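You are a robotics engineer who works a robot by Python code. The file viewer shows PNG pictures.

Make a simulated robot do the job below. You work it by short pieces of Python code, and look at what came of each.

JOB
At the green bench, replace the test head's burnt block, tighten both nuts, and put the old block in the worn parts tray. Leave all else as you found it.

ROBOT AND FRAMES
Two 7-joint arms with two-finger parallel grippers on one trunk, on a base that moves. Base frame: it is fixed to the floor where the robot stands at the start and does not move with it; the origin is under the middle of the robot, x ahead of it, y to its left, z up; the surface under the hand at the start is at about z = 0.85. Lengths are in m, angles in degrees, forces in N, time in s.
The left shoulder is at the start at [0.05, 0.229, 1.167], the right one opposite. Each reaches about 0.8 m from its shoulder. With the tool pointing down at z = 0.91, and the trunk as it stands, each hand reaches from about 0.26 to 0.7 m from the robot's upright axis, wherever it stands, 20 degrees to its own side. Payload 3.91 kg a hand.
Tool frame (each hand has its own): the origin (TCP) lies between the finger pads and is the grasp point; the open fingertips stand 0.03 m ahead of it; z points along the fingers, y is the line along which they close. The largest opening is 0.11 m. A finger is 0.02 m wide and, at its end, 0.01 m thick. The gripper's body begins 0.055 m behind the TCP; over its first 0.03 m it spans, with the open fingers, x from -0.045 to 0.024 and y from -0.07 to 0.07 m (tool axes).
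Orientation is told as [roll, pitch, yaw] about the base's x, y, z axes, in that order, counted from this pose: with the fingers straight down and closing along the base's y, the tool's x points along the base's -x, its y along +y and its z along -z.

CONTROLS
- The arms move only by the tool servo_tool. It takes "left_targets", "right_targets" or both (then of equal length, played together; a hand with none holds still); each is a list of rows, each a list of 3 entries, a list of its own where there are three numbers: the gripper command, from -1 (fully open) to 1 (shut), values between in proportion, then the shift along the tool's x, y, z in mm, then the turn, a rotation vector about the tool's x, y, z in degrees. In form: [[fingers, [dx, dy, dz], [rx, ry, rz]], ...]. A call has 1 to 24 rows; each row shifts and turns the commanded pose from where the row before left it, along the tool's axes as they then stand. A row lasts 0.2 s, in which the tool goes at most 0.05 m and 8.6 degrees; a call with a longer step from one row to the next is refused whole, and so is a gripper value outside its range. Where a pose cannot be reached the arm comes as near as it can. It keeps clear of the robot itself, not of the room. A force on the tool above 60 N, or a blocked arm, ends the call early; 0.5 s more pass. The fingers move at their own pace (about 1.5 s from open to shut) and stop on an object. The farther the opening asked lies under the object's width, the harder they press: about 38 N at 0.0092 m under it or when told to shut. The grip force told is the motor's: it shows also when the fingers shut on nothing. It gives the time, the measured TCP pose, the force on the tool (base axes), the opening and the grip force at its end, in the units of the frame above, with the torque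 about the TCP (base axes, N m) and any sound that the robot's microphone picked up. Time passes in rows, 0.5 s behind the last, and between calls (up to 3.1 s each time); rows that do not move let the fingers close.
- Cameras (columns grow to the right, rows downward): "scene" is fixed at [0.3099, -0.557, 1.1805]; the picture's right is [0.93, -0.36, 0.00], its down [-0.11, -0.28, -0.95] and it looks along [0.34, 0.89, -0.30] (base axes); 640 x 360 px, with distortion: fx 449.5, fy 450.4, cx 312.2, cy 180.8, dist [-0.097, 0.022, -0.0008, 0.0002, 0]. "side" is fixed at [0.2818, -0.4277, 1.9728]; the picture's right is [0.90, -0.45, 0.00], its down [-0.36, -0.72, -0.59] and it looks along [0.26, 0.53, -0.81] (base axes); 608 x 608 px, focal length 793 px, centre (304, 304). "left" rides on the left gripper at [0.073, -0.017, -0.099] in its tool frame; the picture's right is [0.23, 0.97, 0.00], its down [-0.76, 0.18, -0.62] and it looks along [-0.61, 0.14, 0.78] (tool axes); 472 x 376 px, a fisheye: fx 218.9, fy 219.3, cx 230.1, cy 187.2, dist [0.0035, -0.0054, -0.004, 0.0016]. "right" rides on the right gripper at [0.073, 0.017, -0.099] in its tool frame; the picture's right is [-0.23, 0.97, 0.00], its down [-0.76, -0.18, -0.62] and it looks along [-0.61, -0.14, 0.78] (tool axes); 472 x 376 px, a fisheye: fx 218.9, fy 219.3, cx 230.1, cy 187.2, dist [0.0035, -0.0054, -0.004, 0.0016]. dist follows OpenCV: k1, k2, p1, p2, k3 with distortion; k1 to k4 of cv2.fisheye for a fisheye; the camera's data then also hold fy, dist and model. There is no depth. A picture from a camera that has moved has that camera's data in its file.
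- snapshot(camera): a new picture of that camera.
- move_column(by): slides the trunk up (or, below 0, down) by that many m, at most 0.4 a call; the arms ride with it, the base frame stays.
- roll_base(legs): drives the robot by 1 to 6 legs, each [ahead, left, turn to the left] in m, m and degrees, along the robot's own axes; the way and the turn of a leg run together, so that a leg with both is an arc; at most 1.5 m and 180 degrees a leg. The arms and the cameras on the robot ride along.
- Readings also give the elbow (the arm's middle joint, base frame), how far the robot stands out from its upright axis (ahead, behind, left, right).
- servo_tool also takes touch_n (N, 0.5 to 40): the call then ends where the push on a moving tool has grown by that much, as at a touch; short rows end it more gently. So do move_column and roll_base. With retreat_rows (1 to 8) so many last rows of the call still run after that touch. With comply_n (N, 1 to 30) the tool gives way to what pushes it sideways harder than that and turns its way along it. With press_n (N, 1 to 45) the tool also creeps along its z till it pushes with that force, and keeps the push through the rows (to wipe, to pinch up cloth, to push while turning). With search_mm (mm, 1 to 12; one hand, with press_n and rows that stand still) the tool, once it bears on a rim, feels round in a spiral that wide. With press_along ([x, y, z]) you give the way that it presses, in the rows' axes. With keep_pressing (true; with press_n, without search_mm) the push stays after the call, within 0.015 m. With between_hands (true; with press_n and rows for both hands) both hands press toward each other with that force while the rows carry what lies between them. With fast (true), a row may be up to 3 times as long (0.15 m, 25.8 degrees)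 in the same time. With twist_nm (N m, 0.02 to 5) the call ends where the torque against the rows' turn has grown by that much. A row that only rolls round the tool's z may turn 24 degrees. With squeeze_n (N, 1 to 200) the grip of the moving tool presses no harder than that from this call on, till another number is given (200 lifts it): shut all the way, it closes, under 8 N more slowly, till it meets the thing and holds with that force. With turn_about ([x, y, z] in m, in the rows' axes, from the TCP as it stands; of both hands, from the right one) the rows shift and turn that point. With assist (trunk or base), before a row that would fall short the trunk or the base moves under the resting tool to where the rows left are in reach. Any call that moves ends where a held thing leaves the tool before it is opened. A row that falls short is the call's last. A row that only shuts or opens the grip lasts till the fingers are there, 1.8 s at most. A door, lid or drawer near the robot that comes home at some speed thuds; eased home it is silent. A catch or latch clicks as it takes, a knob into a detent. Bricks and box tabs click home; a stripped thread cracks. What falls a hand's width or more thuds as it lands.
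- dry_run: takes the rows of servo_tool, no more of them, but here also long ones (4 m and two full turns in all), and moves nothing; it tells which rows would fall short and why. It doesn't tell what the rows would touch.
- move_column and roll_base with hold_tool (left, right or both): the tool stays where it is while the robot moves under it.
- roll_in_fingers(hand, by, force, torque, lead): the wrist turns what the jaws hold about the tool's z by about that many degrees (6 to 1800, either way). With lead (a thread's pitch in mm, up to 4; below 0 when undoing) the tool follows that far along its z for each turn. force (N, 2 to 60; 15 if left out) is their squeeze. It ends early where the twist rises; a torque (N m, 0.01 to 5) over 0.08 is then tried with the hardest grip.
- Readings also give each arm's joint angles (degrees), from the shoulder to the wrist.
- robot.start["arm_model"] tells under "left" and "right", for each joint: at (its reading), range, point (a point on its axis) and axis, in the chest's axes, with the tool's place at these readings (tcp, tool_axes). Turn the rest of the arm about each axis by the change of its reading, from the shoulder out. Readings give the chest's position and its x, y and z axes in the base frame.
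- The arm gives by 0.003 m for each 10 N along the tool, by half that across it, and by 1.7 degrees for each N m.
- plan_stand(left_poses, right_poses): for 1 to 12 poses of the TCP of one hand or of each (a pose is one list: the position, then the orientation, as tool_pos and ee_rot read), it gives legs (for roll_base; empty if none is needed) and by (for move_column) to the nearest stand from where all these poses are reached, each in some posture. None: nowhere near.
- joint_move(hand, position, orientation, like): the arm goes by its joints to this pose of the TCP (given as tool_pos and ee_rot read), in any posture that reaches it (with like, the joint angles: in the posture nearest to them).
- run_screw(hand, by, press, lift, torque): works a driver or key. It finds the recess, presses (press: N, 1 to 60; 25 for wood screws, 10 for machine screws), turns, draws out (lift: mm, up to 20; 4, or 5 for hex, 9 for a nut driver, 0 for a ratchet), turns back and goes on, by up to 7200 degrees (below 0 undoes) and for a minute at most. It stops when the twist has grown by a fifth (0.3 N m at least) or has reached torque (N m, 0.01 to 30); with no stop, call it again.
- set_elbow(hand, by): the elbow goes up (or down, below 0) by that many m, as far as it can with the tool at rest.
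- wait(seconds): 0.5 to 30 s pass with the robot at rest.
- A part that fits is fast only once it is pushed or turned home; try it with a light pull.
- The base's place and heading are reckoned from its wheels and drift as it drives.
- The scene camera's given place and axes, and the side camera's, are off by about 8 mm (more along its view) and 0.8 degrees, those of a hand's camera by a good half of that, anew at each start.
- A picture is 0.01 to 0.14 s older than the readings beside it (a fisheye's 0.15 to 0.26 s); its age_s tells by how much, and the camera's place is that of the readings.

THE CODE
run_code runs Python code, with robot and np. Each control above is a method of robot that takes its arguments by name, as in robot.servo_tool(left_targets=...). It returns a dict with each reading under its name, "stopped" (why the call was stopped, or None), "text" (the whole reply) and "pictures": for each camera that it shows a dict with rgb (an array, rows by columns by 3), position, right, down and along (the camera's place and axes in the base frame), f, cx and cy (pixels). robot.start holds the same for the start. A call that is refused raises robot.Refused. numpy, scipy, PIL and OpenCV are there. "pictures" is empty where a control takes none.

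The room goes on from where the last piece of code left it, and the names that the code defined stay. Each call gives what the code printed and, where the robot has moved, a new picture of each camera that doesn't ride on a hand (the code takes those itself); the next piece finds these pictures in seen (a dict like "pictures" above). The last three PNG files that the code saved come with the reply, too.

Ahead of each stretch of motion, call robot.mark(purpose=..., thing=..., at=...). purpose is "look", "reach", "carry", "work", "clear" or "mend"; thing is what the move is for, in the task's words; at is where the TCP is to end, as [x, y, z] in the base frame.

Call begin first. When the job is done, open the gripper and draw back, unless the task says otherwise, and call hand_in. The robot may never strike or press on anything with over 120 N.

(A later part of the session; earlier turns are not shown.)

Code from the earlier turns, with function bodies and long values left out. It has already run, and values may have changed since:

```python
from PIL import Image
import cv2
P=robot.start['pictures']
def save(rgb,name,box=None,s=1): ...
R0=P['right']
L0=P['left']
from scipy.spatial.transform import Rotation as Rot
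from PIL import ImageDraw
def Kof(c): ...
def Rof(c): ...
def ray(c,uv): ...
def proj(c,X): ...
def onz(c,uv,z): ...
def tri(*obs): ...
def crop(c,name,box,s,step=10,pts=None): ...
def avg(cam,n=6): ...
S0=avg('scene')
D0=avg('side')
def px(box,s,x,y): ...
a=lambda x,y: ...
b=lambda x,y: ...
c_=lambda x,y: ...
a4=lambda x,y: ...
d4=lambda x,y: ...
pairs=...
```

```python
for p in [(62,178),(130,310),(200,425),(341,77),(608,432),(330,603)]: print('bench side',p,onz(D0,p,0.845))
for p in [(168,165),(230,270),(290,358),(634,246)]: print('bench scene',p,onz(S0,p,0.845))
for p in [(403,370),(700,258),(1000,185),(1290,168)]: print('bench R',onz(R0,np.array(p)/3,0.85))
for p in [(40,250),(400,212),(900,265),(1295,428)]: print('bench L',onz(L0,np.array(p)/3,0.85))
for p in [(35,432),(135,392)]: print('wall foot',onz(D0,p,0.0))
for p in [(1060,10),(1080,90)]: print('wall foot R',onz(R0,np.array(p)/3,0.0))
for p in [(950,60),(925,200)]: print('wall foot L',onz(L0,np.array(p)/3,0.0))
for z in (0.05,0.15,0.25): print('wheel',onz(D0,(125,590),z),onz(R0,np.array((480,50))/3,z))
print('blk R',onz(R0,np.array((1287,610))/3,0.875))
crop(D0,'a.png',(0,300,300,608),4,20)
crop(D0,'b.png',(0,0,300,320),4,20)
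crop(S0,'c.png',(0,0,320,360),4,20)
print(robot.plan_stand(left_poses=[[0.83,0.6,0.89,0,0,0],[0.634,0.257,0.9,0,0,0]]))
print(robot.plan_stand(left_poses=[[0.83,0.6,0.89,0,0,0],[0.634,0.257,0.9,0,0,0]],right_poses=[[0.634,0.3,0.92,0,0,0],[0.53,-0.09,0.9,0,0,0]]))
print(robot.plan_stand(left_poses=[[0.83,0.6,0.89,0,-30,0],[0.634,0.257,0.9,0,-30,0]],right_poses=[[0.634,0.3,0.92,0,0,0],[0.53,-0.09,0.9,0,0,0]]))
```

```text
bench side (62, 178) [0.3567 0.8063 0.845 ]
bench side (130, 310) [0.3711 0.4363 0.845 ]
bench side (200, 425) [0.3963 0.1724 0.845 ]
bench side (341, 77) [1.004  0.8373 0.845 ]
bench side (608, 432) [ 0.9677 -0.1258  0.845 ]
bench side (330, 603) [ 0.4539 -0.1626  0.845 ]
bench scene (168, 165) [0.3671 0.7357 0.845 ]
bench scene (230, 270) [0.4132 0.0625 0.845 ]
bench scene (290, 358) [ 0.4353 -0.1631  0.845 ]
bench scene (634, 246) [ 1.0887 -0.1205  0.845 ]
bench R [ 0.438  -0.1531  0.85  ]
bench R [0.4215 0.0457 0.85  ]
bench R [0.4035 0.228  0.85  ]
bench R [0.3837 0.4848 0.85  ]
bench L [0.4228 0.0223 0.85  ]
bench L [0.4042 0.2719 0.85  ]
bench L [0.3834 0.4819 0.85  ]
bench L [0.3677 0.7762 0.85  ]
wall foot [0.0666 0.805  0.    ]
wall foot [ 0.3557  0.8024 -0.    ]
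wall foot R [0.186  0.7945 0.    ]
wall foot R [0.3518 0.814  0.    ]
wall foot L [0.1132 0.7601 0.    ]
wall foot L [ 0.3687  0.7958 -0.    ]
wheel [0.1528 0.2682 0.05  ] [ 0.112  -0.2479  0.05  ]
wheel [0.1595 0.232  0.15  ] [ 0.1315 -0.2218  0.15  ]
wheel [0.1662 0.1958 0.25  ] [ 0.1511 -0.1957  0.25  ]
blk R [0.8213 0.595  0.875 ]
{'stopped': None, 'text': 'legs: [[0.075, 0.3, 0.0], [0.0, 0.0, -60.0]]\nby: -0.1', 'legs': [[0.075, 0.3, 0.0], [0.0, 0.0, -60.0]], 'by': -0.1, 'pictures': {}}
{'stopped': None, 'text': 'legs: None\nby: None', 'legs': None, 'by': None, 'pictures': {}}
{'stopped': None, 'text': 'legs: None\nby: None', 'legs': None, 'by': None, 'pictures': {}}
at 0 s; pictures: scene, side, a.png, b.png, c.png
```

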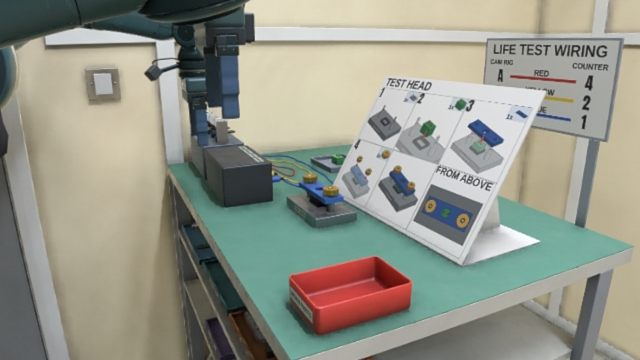

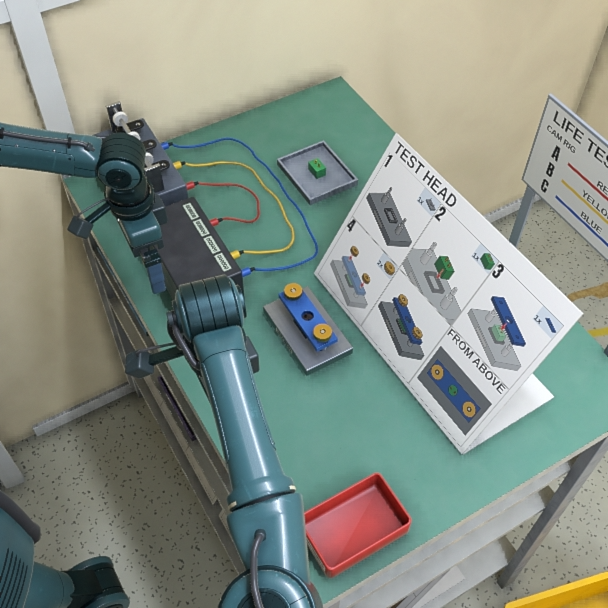

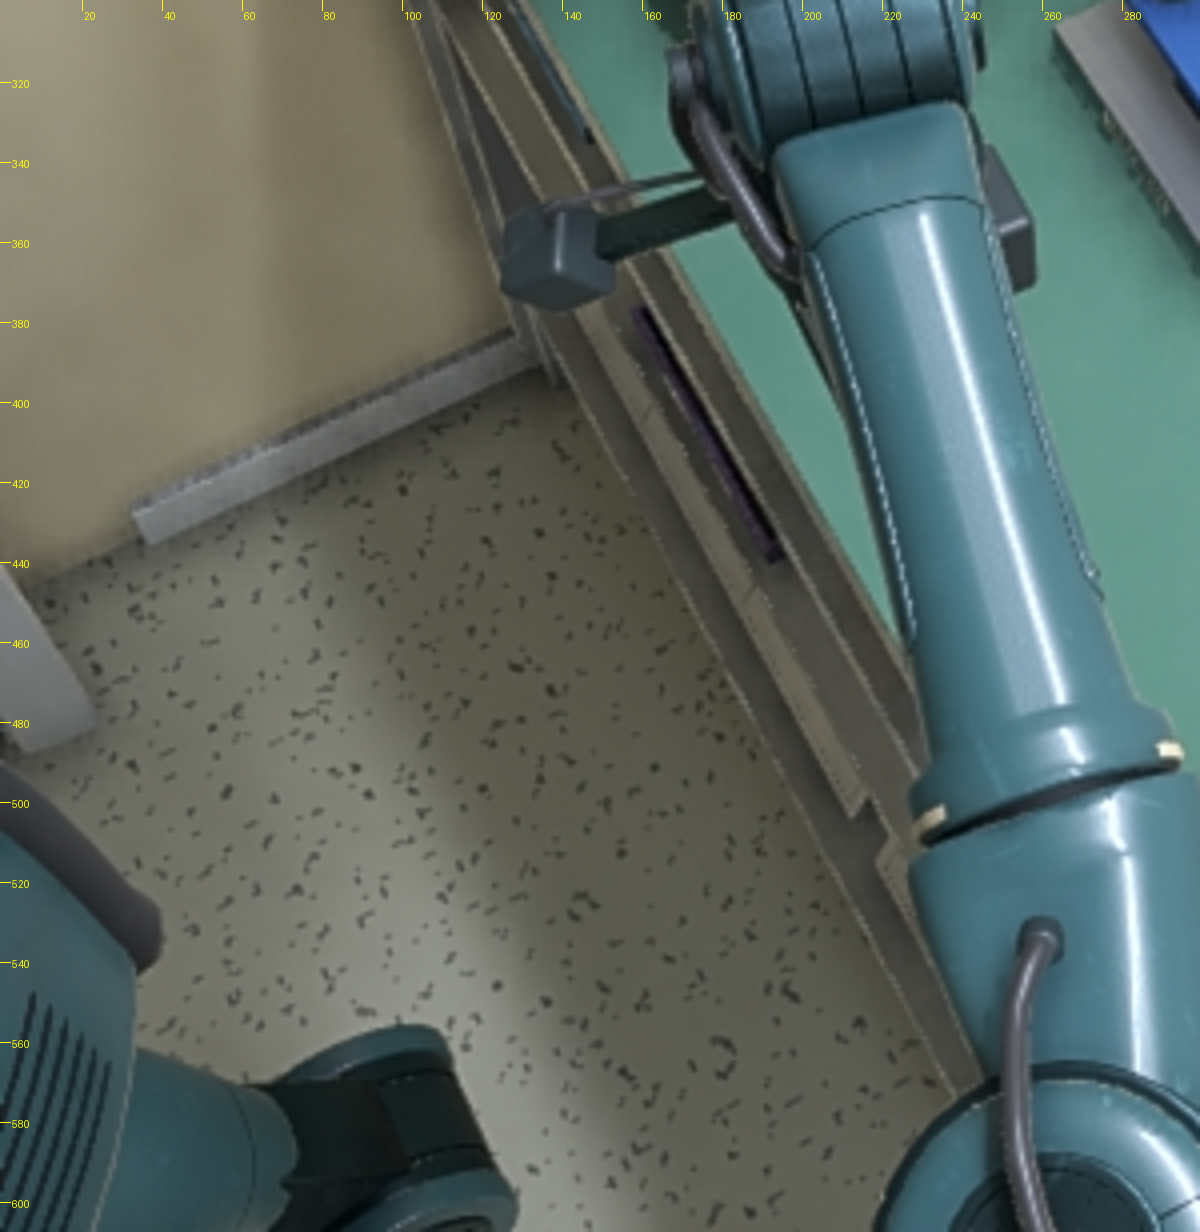

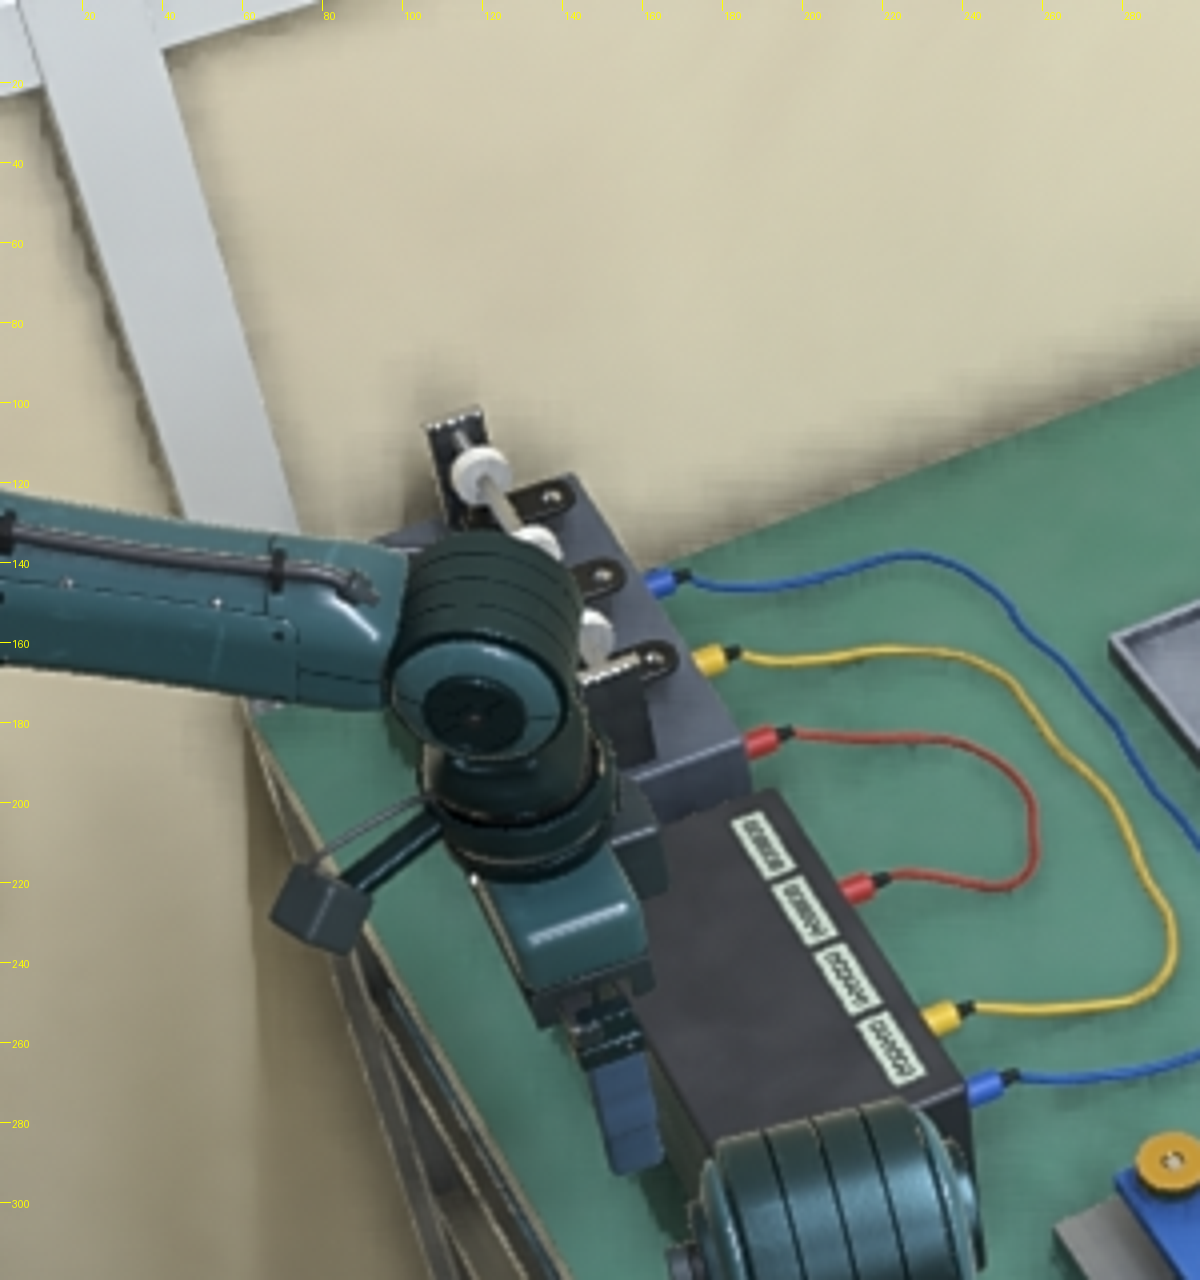

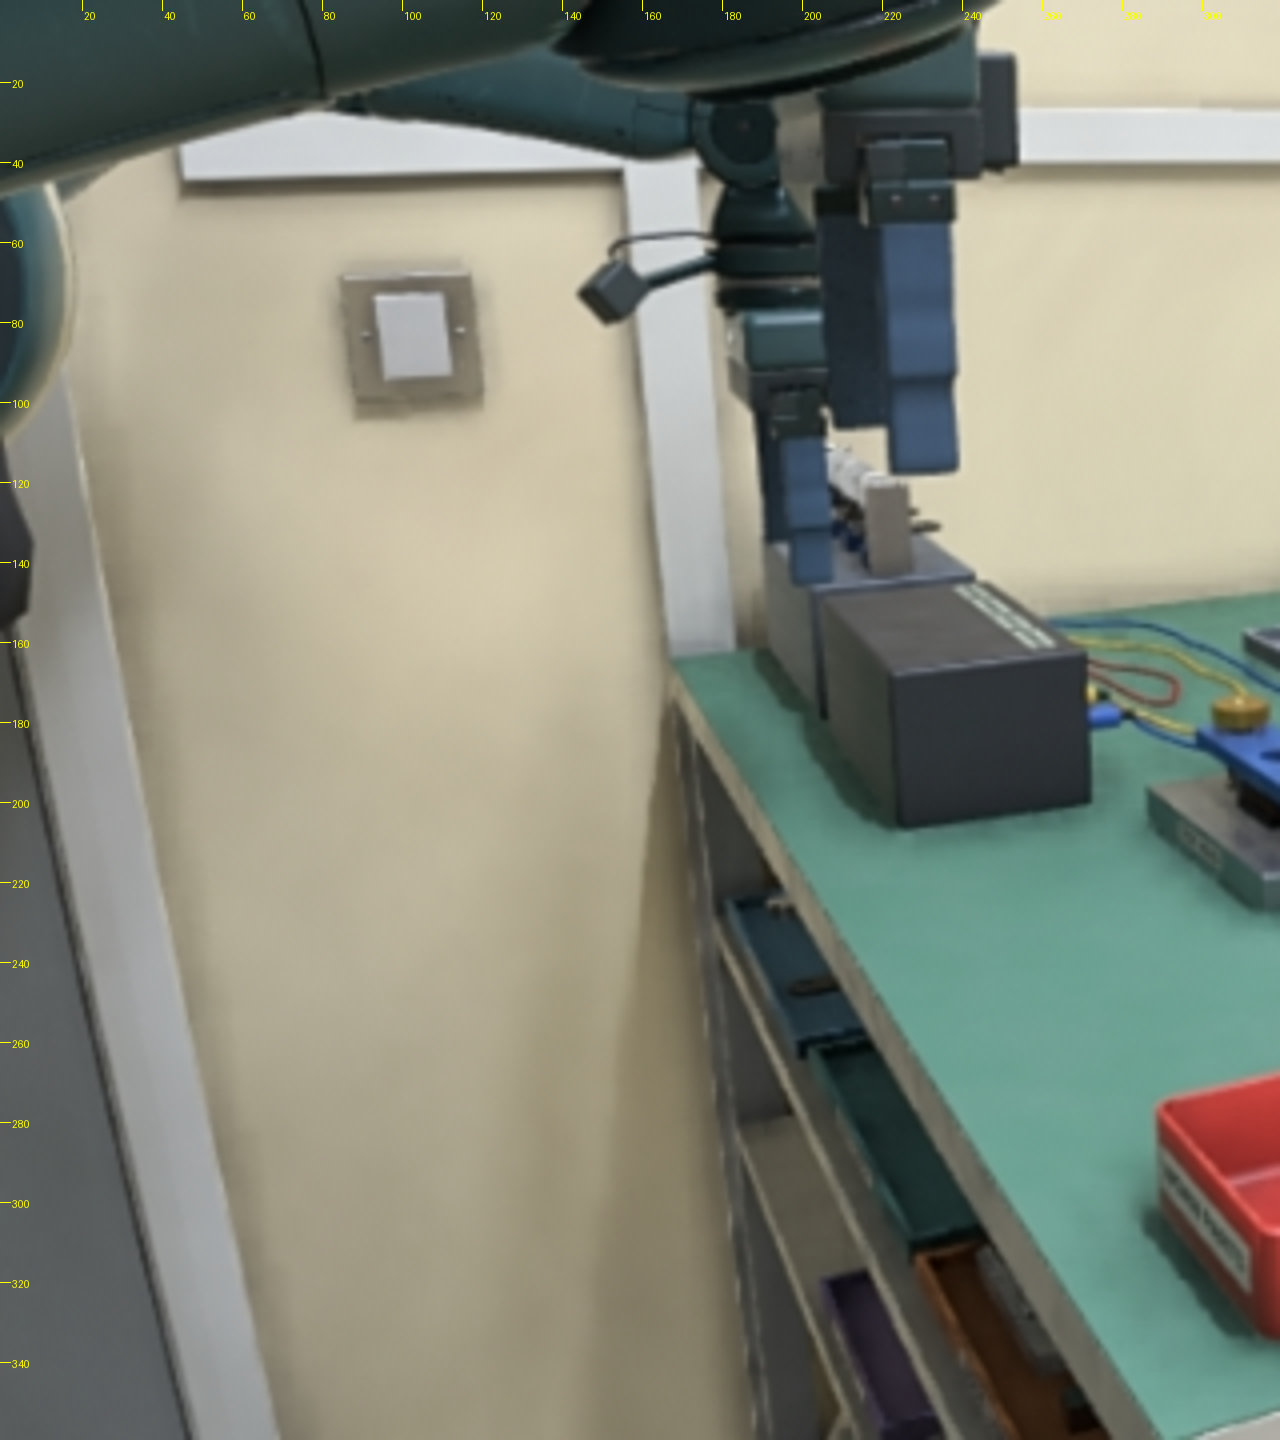

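```python
R0=avg('right',4);L0=avg('left',4)
crop(R0,'a.png',(100,0,380,90),5,20)
crop(L0,'b.png',(40,0,380,90),4,20)
Rm=dict(R0)
d1=ray(D0,(112,556));p1=D0['position']
for uv in [(147,20)]:
    d2=ray(R0,uv)*[1,-1,1];p2=R0['position']*[1,-1,1]
    A=np.stack([d1,-d2],1);t=np.linalg.lstsq(A,p2-p1,rcond=None)[0];print(p1+t[0]*d1,p2+t[1]*d2)
def ony(c,uv,y):
    d=ray(c,uv);return c['position']+d*(y-c['position'][1])/d[1]
print('switch',ony(S0,(102,84),0.77),'post',ony(S0,(165,100),0.78),'door frame',ony(S0,(25,130),0.76))
print('box top',tri((S0,(272,163)),(D0,(241,269))))
print('rig post', tri((S0,(242,143)),(D0,(185,183))))
print(onz(R0,(260,0),0.1),onz(R0,(220,0),0.1),onz(R0,(220,0),0.4))
```

```text
[0.1776 0.1991 0.4427] [0.1815 0.1932 0.44  ]
switch [0.215  0.77   1.0773] post [0.3772 0.78   1.0238] door frame [0.01   0.76   0.9699]
box top (array([0.5677, 0.3744, 0.9212]), [array([-2.5,  0.2]), array([ 3.2, -0.6])])
rig post (array([0.5553, 0.6106, 0.9189]), [array([-1.1,  0.1]), array([ 1.6, -0.4])])
[0.1665 0.2425 0.1   ] [0.129  0.0608 0.1   ] [0.1857 0.0603 0.4   ]
at 0 s; pictures: a.png, b.png
```

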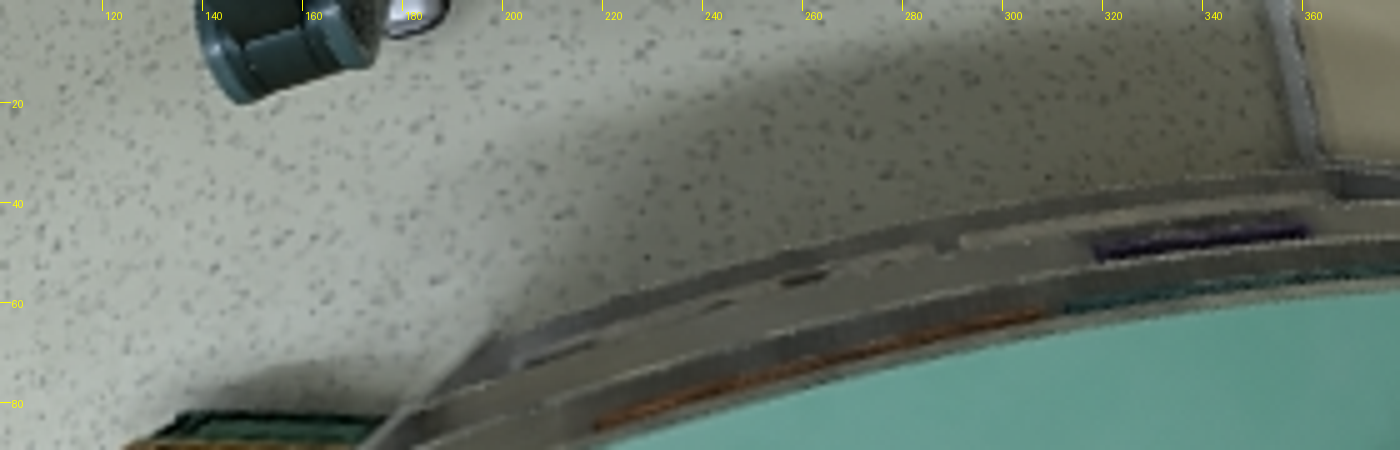

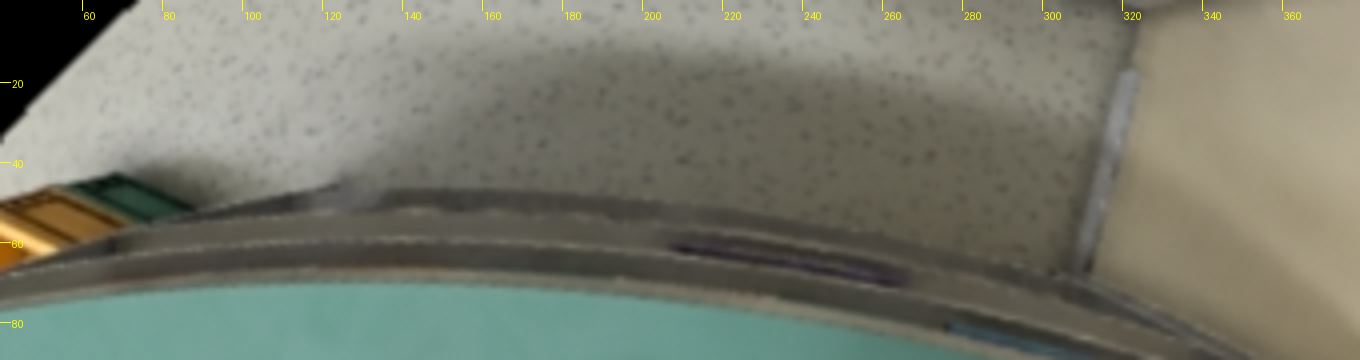

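```python
for z in (0.6,0.7,0.8,0.9,1.0): print(z,onz(D0,(38,532),z),onz(D0,(0,490),z),onz(D0,(0,607),z))
for y in (-0.3,-0.2,-0.1,0,0.1): print(y,ony(S0,(8,140),y),ony(S0,(0,300),y),ony(S0,(0,200),y))
AM=robot.start['arm_model']
def fk(h,q):
    m=AM[h];T=np.eye(4);pts=[]
    for i in range(7):
        p=np.array(m['point'][i]);ax=np.array(m['axis'][i]);ax/=np.linalg.norm(ax)
        pts.append(T[:3,:3]@p+T[:3,3])
        R=Rot.from_rotvec(ax*np.radians(q[i]-m['at'][i])).as_matrix();S=np.eye(4);S[:3,:3]=R;S[:3,3]=p-R@p;T=T@S
    return T[:3,:3]@np.array(m['tcp'])+T[:3,3],T[:3,:3]@np.array(m['tool_axes']).T,np.array(pts)
q=np.array(AM['left']['at'])
for e in (2,10,20,30,40,50,60,80):
    q[3]=e;p=fk('left',q)[2];print(e,np.linalg.norm(p[5]-p[1]))
RD=np.diag([-1.,1,-1])
def Rt(rpy): return Rot.from_euler('xyz',rpy,degrees=True).as_matrix()@RD
ST=dict(robot.start)
def row_to(p0,R0_,p1,R1,g):
    return [float(g),list(R0_.T@(np.array(p1)-p0)*1000),list(Rot.from_matrix(R0_.T@R1).as_rotvec(degrees=True))]
p0=np.array(ST['left_tool_pos']);Ra=Rt(ST['left_ee_rot'])
for tgt in ([0.62,0.32,0.835],[0.635,0.32,0.885],[0.65,0.30,0.885],[0.66,0.30,0.885]):
    print(tgt,robot.dry_run(left_targets=[row_to(p0,Ra,tgt,Rt([0,0,-85]),0)])['text'])
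```

```text
0.6 [0.0845 0.2342 0.6   ] [0.0433 0.3427 0.6   ] [-0.0071  0.1359  0.6   ]
0.7 [0.0989 0.186  0.7   ] [0.0607 0.2866 0.7   ] [0.0139 0.0949 0.7   ]
0.8 [0.1132 0.1378 0.8   ] [0.078  0.2305 0.8   ] [0.035  0.0538 0.8   ]
0.9 [0.1276 0.0896 0.9   ] [0.0954 0.1744 0.9   ] [0.056  0.0128 0.9   ]
1.0 [0.142  0.0413 1.    ] [0.1128 0.1182 1.    ] [ 0.0771 -0.0283  1.    ]
-0.3 [ 0.2426 -0.3     1.1349] [ 0.2216 -0.3     1.0457] [ 0.2332 -0.3     1.1037]
-0.2 [ 0.2164 -0.2     1.1172] [ 0.1872 -0.2     0.9933] [ 0.2033 -0.2     1.0738]
-0.1 [ 0.1902 -0.1     1.0995] [ 0.1528 -0.1     0.9408] [ 0.1734 -0.1     1.0439]
0 [0.1641 0.     1.0818] [0.1184 0.     0.8883] [0.1436 0.     1.014 ]
0.1 [0.1379 0.1    1.064 ] [0.0841 0.1    0.8359] [0.1137 0.1    0.9841]
2 0.6106410763535226
10 0.6112020916051891
20 0.6077181101985608
30 0.5996102704611928
40 0.5869403293479953
50 0.5698047989164046
60 0.5483342200399605
80 0.49307410130777823
[0.62, 0.32, 0.835] left hand would fall short: row 1 (row 1: joint 1, 2 at its end (1 is at the shoulder); short by 0.103 m and 31.0 degrees; another posture of the arm reaches the last pose; with assist the robot looks for a place from which the rows are in reach)
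[0.635, 0.32, 0.885] left hand would fall short: row 1 (row 1: joint 1, 2 at its end (1 is at the shoulder); short by 0.088 m and 28.0 degrees; another posture of the arm reaches the last pose; with assist the robot looks for a place from which the rows are in reach)
[0.65, 0.3, 0.885] left hand would fall short: row 1 (row 1: joint 1, 2 at its end (1 is at the shoulder); short by 0.106 m and 32.0 degrees; another posture of the arm reaches the last pose; with assist the robot looks for a place from which the rows are in reach)
[0.66, 0.3, 0.885] left hand would fall short: row 1 (row 1: joint 1, 2 at its end (1 is at the shoulder); short by 0.115 m and 34.0 degrees; no clear posture reaches the last pose from here; it does with the base 0.1 m ahead and 0.0 to the left; it does with the tool turned by [23.0, -19.0, 0.0] degrees about the base axes; with assist the robot looks for a place from which the rows are in reach)
at 0 s; pictures: scene, side
```

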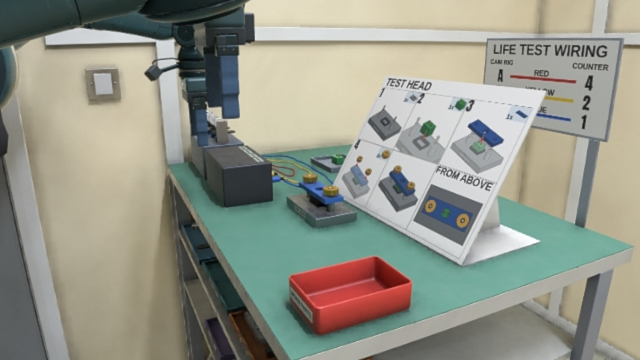

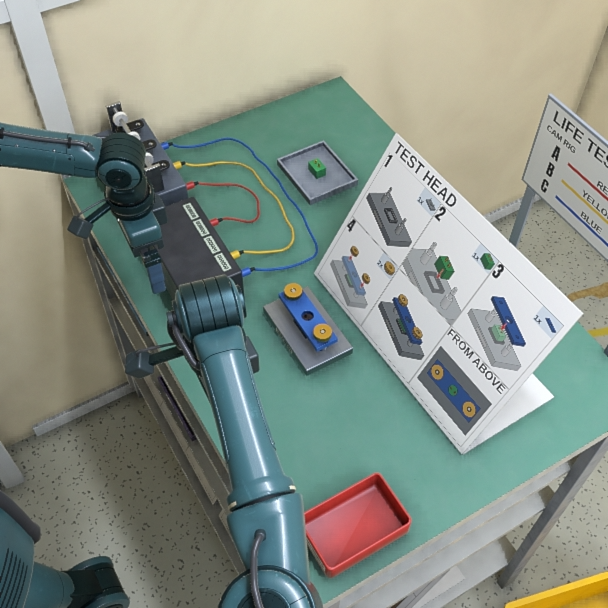

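```python
from scipy.optimize import least_squares
def ik(h,p,R,q0,w=1e-4):
    rg=np.array(AM[h]['range'])
    def f(q):
        a,B,_=fk(h,q);return np.r_[(a-p)*10,Rot.from_matrix(B.T@R).as_rotvec(),w*(q-q0)]
    s=least_squares(f,np.clip(q0,rg[:,0]+2,rg[:,1]-2),bounds=(rg[:,0]+1,rg[:,1]-1));return s.x,np.abs(s.fun[:6]).max()
ch=np.array([0,0,1.226])
for q0 in ([90,25,-80,45,80,-90,-90],[90,25,80,45,80,-90,-90],[90,25,-80,45,-90,90,90],[90,25,80,45,-90,90,90]):
    q1,e=ik('left',np.array([0.60,0.345,1.02])-ch,Rt([0,0,-86]),np.array(q0,float))
    print(q1.round(1),e,fk('left',q1)[2][3]+ch)
    qa=np.array(AM['left']['at'])
    for t in np.linspace(0,1,7):
        p,R,pts=fk('left',qa+(q1-qa)*t);print('   ',(p+ch).round(3),R[:,2].round(2),(pts[3]+ch).round(3))
```

```text
[ 83.8  38.  -80.   53.7  82.4 -92.1 -70.9] 2.106098581759403e-05 [0.3053 0.4043 1.2019]
    [0.422 0.402 1.08 ] [ 0.  0. -1.] [0.146 0.506 1.328]
    [0.4   0.505 1.072] [ 0.07 -0.05 -1.  ] [0.088 0.531 1.286]
    [0.386 0.545 1.019] [ 0.09 -0.17 -0.98] [0.07  0.539 1.221]
    [0.409 0.523 0.958] [ 0.07 -0.29 -0.95] [0.099 0.528 1.159]
    [0.464 0.461 0.927] [ 0.01 -0.34 -0.94] [0.165 0.501 1.128]
    [0.534 0.393 0.946] [-0.05 -0.24 -0.97] [0.242 0.458 1.142]
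    [0.6   0.345 1.02 ] [-0. -0. -1.] [0.305 0.404 1.202]
[  62.    19.2  -12.1   53.7   21.5 -114.   -88.2] 5.388526085679896e-05 [0.3188 0.3269 1.105 ]
    [0.422 0.402 1.08 ] [ 0.  0. -1.] [0.146 0.506 1.328]
    [0.416 0.525 1.1  ] [ 0.16  0.07 -0.98] [0.086 0.534 1.272]
    [0.397 0.599 1.067] [ 0.21  0.07 -0.98] [0.067 0.537 1.192]
    [0.407 0.608 1.002] [ 0.18  0.01 -0.98] [0.096 0.516 1.115]
    [0.459 0.555 0.953] [ 0.12 -0.08 -0.99] [0.163 0.471 1.066]
    [0.534 0.46  0.955] [ 0.04 -0.1  -0.99] [0.246 0.406 1.062]
    [0.6   0.345 1.02 ] [ 0. -0. -1.] [0.319 0.327 1.105]
[ 85.7  38.2 -84.3  53.8 -94.5  90.5 109.4] 2.299381776346162e-05 [0.3053 0.4052 1.2091]
    [0.422 0.402 1.08 ] [ 0.  0. -1.] [0.146 0.506 1.328]
    [0.503 0.568 1.119] [ 0.61  0.28 -0.74] [0.087 0.531 1.287]
    [0.538 0.64  1.145] [ 0.89  0.33 -0.3 ] [0.07  0.539 1.221]
    [0.586 0.573 1.128] [ 1.   -0.01 -0.04] [0.1   0.528 1.16 ]
    [0.62  0.416 1.073] [ 0.82 -0.55 -0.15] [0.166 0.501 1.13 ]
    [0.608 0.306 1.005] [ 0.34 -0.68 -0.65] [0.244 0.458 1.147]
    [0.6   0.345 1.02 ] [-0. -0. -1.] [0.305 0.405 1.209]
[  62.    19.2  -12.2   53.8 -158.3  114.    91.9] 5.5251183987545885e-05 [0.3187 0.3272 1.105 ]
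    [0.422 0.402 1.08 ] [ 0.  0. -1.] [0.146 0.506 1.328]
    [0.532 0.57  1.182] [ 0.77  0.31 -0.56] [0.086 0.534 1.272]
    [0.538 0.643 1.27 ] [0.95 0.3  0.1 ] [0.067 0.537 1.192]
    [0.555 0.594 1.241] [ 0.96 -0.07  0.27] [0.096 0.516 1.115]
    [0.604 0.482 1.121] [ 0.88 -0.46 -0.1 ] [0.163 0.471 1.067]
    [0.623 0.385 1.01 ] [ 0.51 -0.49 -0.71] [0.246 0.406 1.062]
    [0.6   0.345 1.02 ] [ 0. -0. -1.] [0.319 0.327 1.105]
at 0 s; pictures: none, as the robot has not moved
```

```python
def upd(r,show=True,h=None):
    global ST
    ST={k:v for k,v in r.items() if k!='pictures'}
    if show:
        for l in r['text'].split('\n'):
            if h and l.startswith({'left':'right_','right':'left_'}[h]): continue
            if l.startswith(('chest axes','trunk travel')): continue
            if h and l.startswith(('stands out','robot x')): continue
            print(l)
    return r
robot.mark(purpose='reach',thing='test head and new block: take a stand close to the bench',at=[0.80,0.59,1.12])
r=upd(robot.move_column(by=0.085))
D1=avg('side',2);R1=avg('right',2)
crop(D1,'a.png',(0,400,250,608),4,20);crop(R1,'b.png',(100,0,380,90),5,20)
ch=np.array(ST['chest position'])
q1,e=ik('left',np.array([0.585,0.345,1.12])-ch,Rt([0,0,-86]),np.array([90,25,-80,45,80,-90,-90.]))
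print(q1.round(1),e,fk('left',q1)[2][3]+ch)
qa=np.array(ST['left_joint angles'])
for t in np.linspace(0,1,7):
    p,R,pts=fk('left',qa+(q1-qa)*t);print('   ',(p+ch).round(3),R[:,2].round(2),(pts[3]+ch).round(3))
```

```text
time: 1.6
left_tool_pos: [0.4214, 0.4015, 1.1055]
left_ee_rot: [-0.1, -0.1, 0.2]
left_ft_force: [-0.3, -0.2, -0.1]
left_ft_torque: [0.0, -0.04, -0.03]
left_width: 0.1101
left_grasp_force: 0.0
left_joint angles: [-36.2, 114.8, 29.9, 102.8, 107.7, -77.5, 24.6]
left_elbow: [0.1436, 0.5049, 1.3552]
right_tool_pos: [0.4149, 0.0419, 1.2119]
right_ee_rot: [0.0, 0.0, -0.1]
right_ft_force: [0.1, 0.0, 0.6]
right_ft_torque: [-0.02, 0.04, 0.0]
right_width: 0.11
right_grasp_force: 0.0
right_joint angles: [103.1, 6.1, -78.8, 84.7, -77.9, 103.5, -98.6]
right_elbow: [0.3503, -0.2428, 1.3272]
robot x, y, heading: [-0.001, -0.0028, 0.1]
stands out: [0.467, 0.295, 0.576, 0.302]
chest position: [0.0002, -0.0008, 1.2532]
[  90.5   40.9  -78.7   59.1   84.3 -100.1  -68.2] 2.0251670939663328e-05 [0.2973 0.4163 1.2593]
    [0.422 0.401 1.106] [-0.  0. -1.] [0.146 0.505 1.355]
    [0.399 0.499 1.107] [ 0.06 -0.05 -1.  ] [0.088 0.53  1.317]
    [0.386 0.536 1.066] [ 0.09 -0.17 -0.98] [0.07  0.538 1.254]
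    [0.41  0.514 1.019] [ 0.07 -0.29 -0.95] [0.1   0.529 1.196]
    [0.466 0.455 1.003] [ 0.   -0.34 -0.94] [0.165 0.505 1.171]
    [0.53  0.391 1.036] [-0.04 -0.25 -0.97] [0.24  0.466 1.192]
    [0.585 0.345 1.12 ] [-0. -0. -1.] [0.297 0.416 1.259]
at 2 s; pictures: scene, side, a.png, b.png
```

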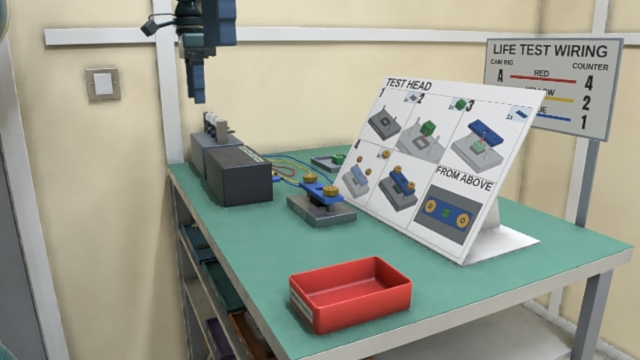

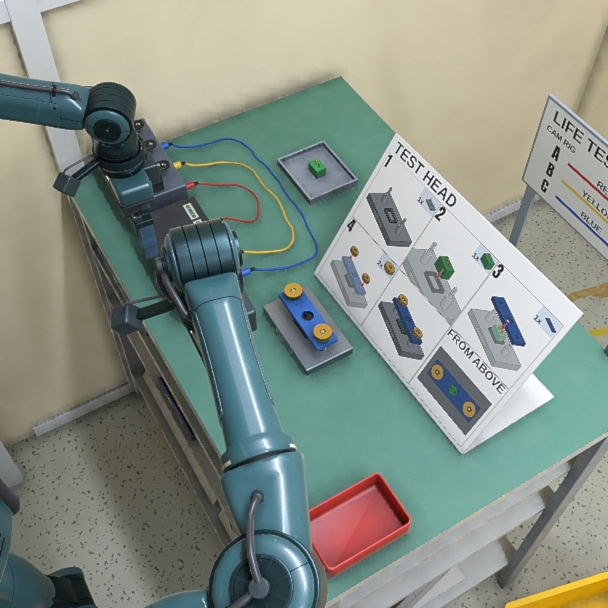

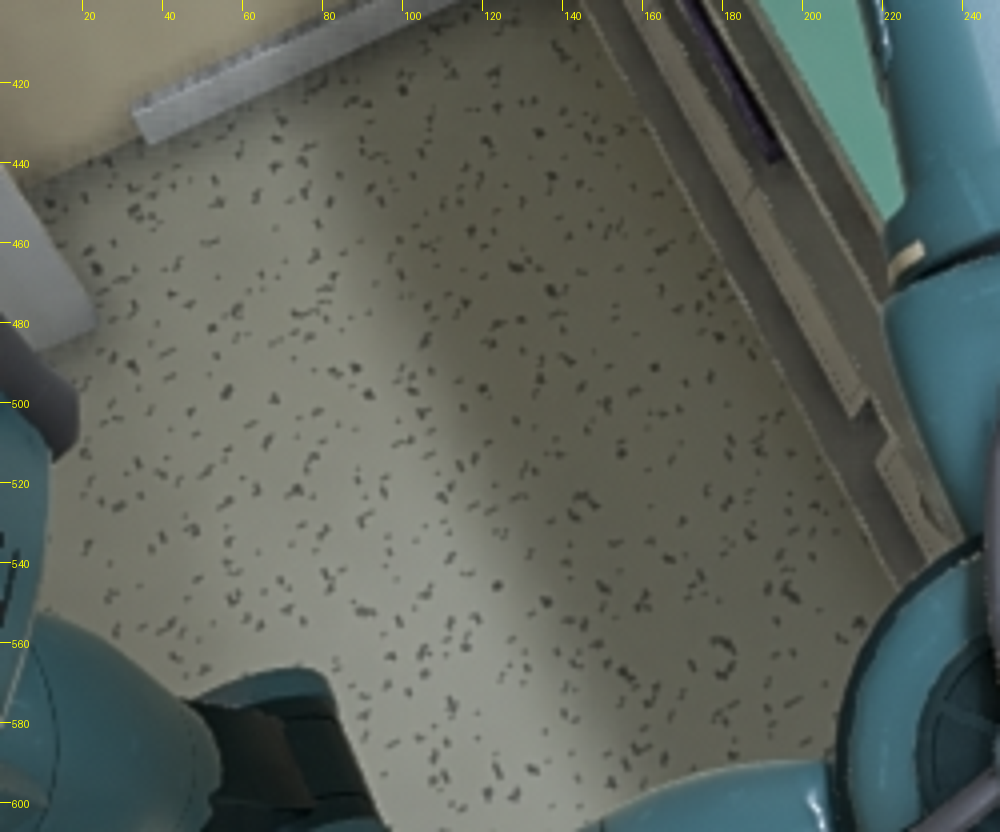

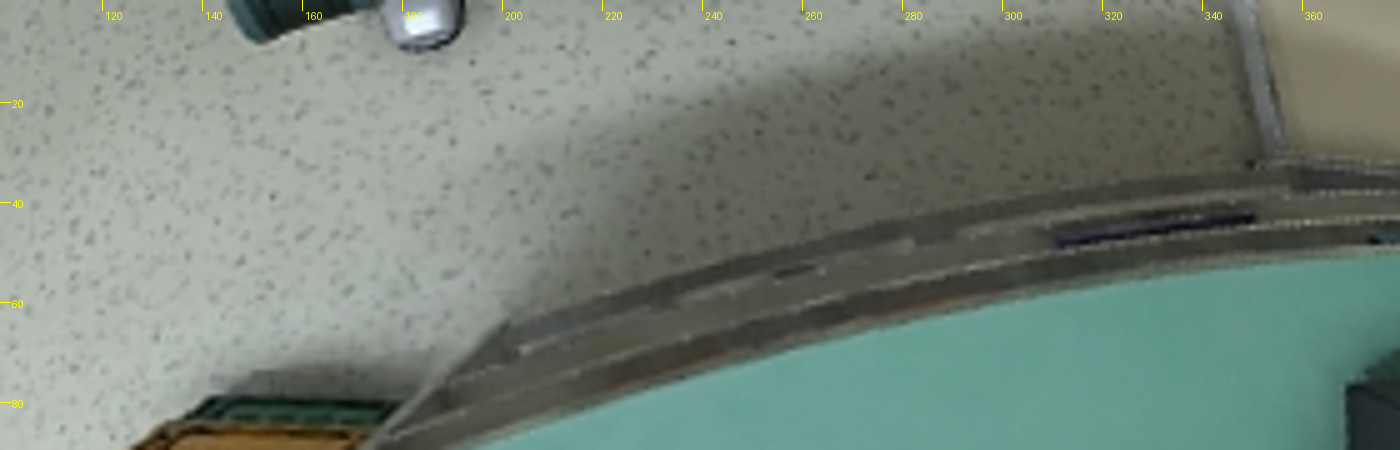

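```python
print(onz(D1,(81,569),0.48))
r=upd(robot.joint_move(hand='left',position=[0.585,0.345,1.12],orientation=[0,0,-86],like=list(q1)))
```

```text
[0.1204 0.1862 0.48  ]
time: 6.4
left_tool_pos: [0.5851, 0.345, 1.1199]
left_ee_rot: [-0.1, 0.0, -86.0]
left_ft_force: [-0.4, 0.1, -0.2]
left_ft_torque: [0.01, -0.01, -0.01]
left_width: 0.1101
left_grasp_force: 0.0
left_joint angles: [89.2, 40.6, -77.0, 59.0, 83.1, -100.4, -68.3]
left_elbow: [0.2974, 0.4175, 1.2542]
right_tool_pos: [0.4153, 0.0419, 1.2132]
right_ee_rot: [0.1, -0.1, -0.1]
right_ft_force: [-0.5, 0.0, -0.3]
right_ft_torque: [0.0, 0.03, -0.01]
right_width: 0.11
right_grasp_force: 0.2
right_joint angles: [103.2, 6.3, -79.4, 85.0, -77.7, 102.8, -98.6]
right_elbow: [0.3518, -0.2445, 1.3317]
robot x, y, heading: [-0.001, -0.0028, 0.1]
stands out: [0.656, 0.295, 0.48, 0.302]
chest position: [0.0006, -0.0001, 1.2579]
at 6 s; pictures: scene, side
```

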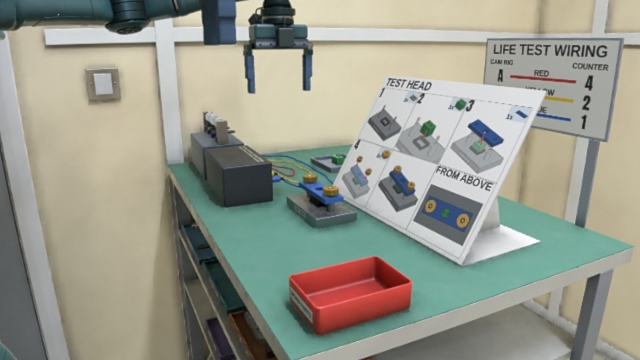

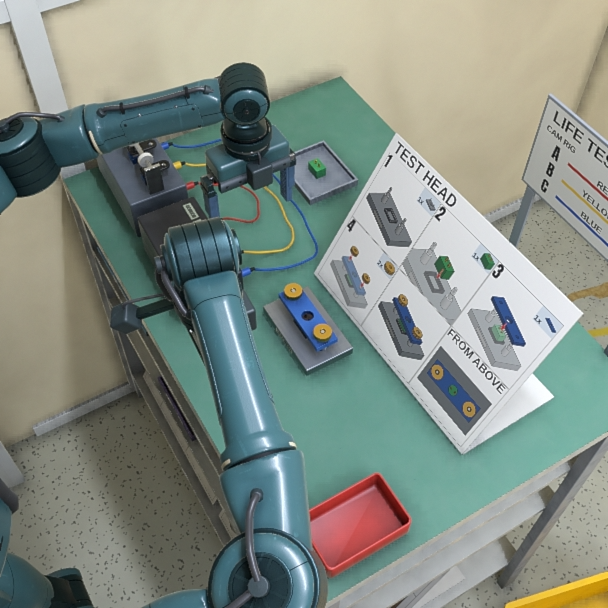

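```python
L1=avg('left',4);save(L1['rgb'],'a.png',None,3)
r=upd(robot.roll_base(legs=[[0.22,0.24,0]]))
R2=avg('right',4);L2=avg('left',4)
save(R2['rgb'],'b.png',None,3);save(L2['rgb'],'c.png',None,3)
```

```text
time: 12.8
left_tool_pos: [0.7117, 0.4825, 1.121]
left_ee_rot: [-0.1, 0.0, -86.0]
left_ft_force: [-0.3, 0.3, 0.1]
left_ft_torque: [-0.01, 0.0, -0.04]
left_width: 0.1101
left_grasp_force: 0.0
left_joint angles: [89.3, 40.7, -77.0, 59.0, 83.1, -100.5, -68.3]
left_elbow: [0.4262, 0.5524, 1.2571]
right_tool_pos: [0.5412, 0.178, 1.2117]
right_ee_rot: [0.0, -0.1, -0.1]
right_ft_force: [-0.5, -0.1, 0.1]
right_ft_torque: [-0.02, 0.02, -0.01]
right_width: 0.11
right_grasp_force: 0.1
right_joint angles: [103.2, 6.3, -79.4, 85.0, -77.7, 102.8, -98.6]
right_elbow: [0.4772, -0.1061, 1.3316]
robot x, y, heading: [0.1246, 0.1359, 0.2]
stands out: [0.656, 0.295, 0.48, 0.302]
chest position: [0.1267, 0.1379, 1.2565]
stops so far: 1
stopped in leg 1: the robot was blocked (the scanner: something stands in the base's way); the commanded pose is now the measured one
at 13 s; pictures: scene, side, a.png, b.png, c.png
```

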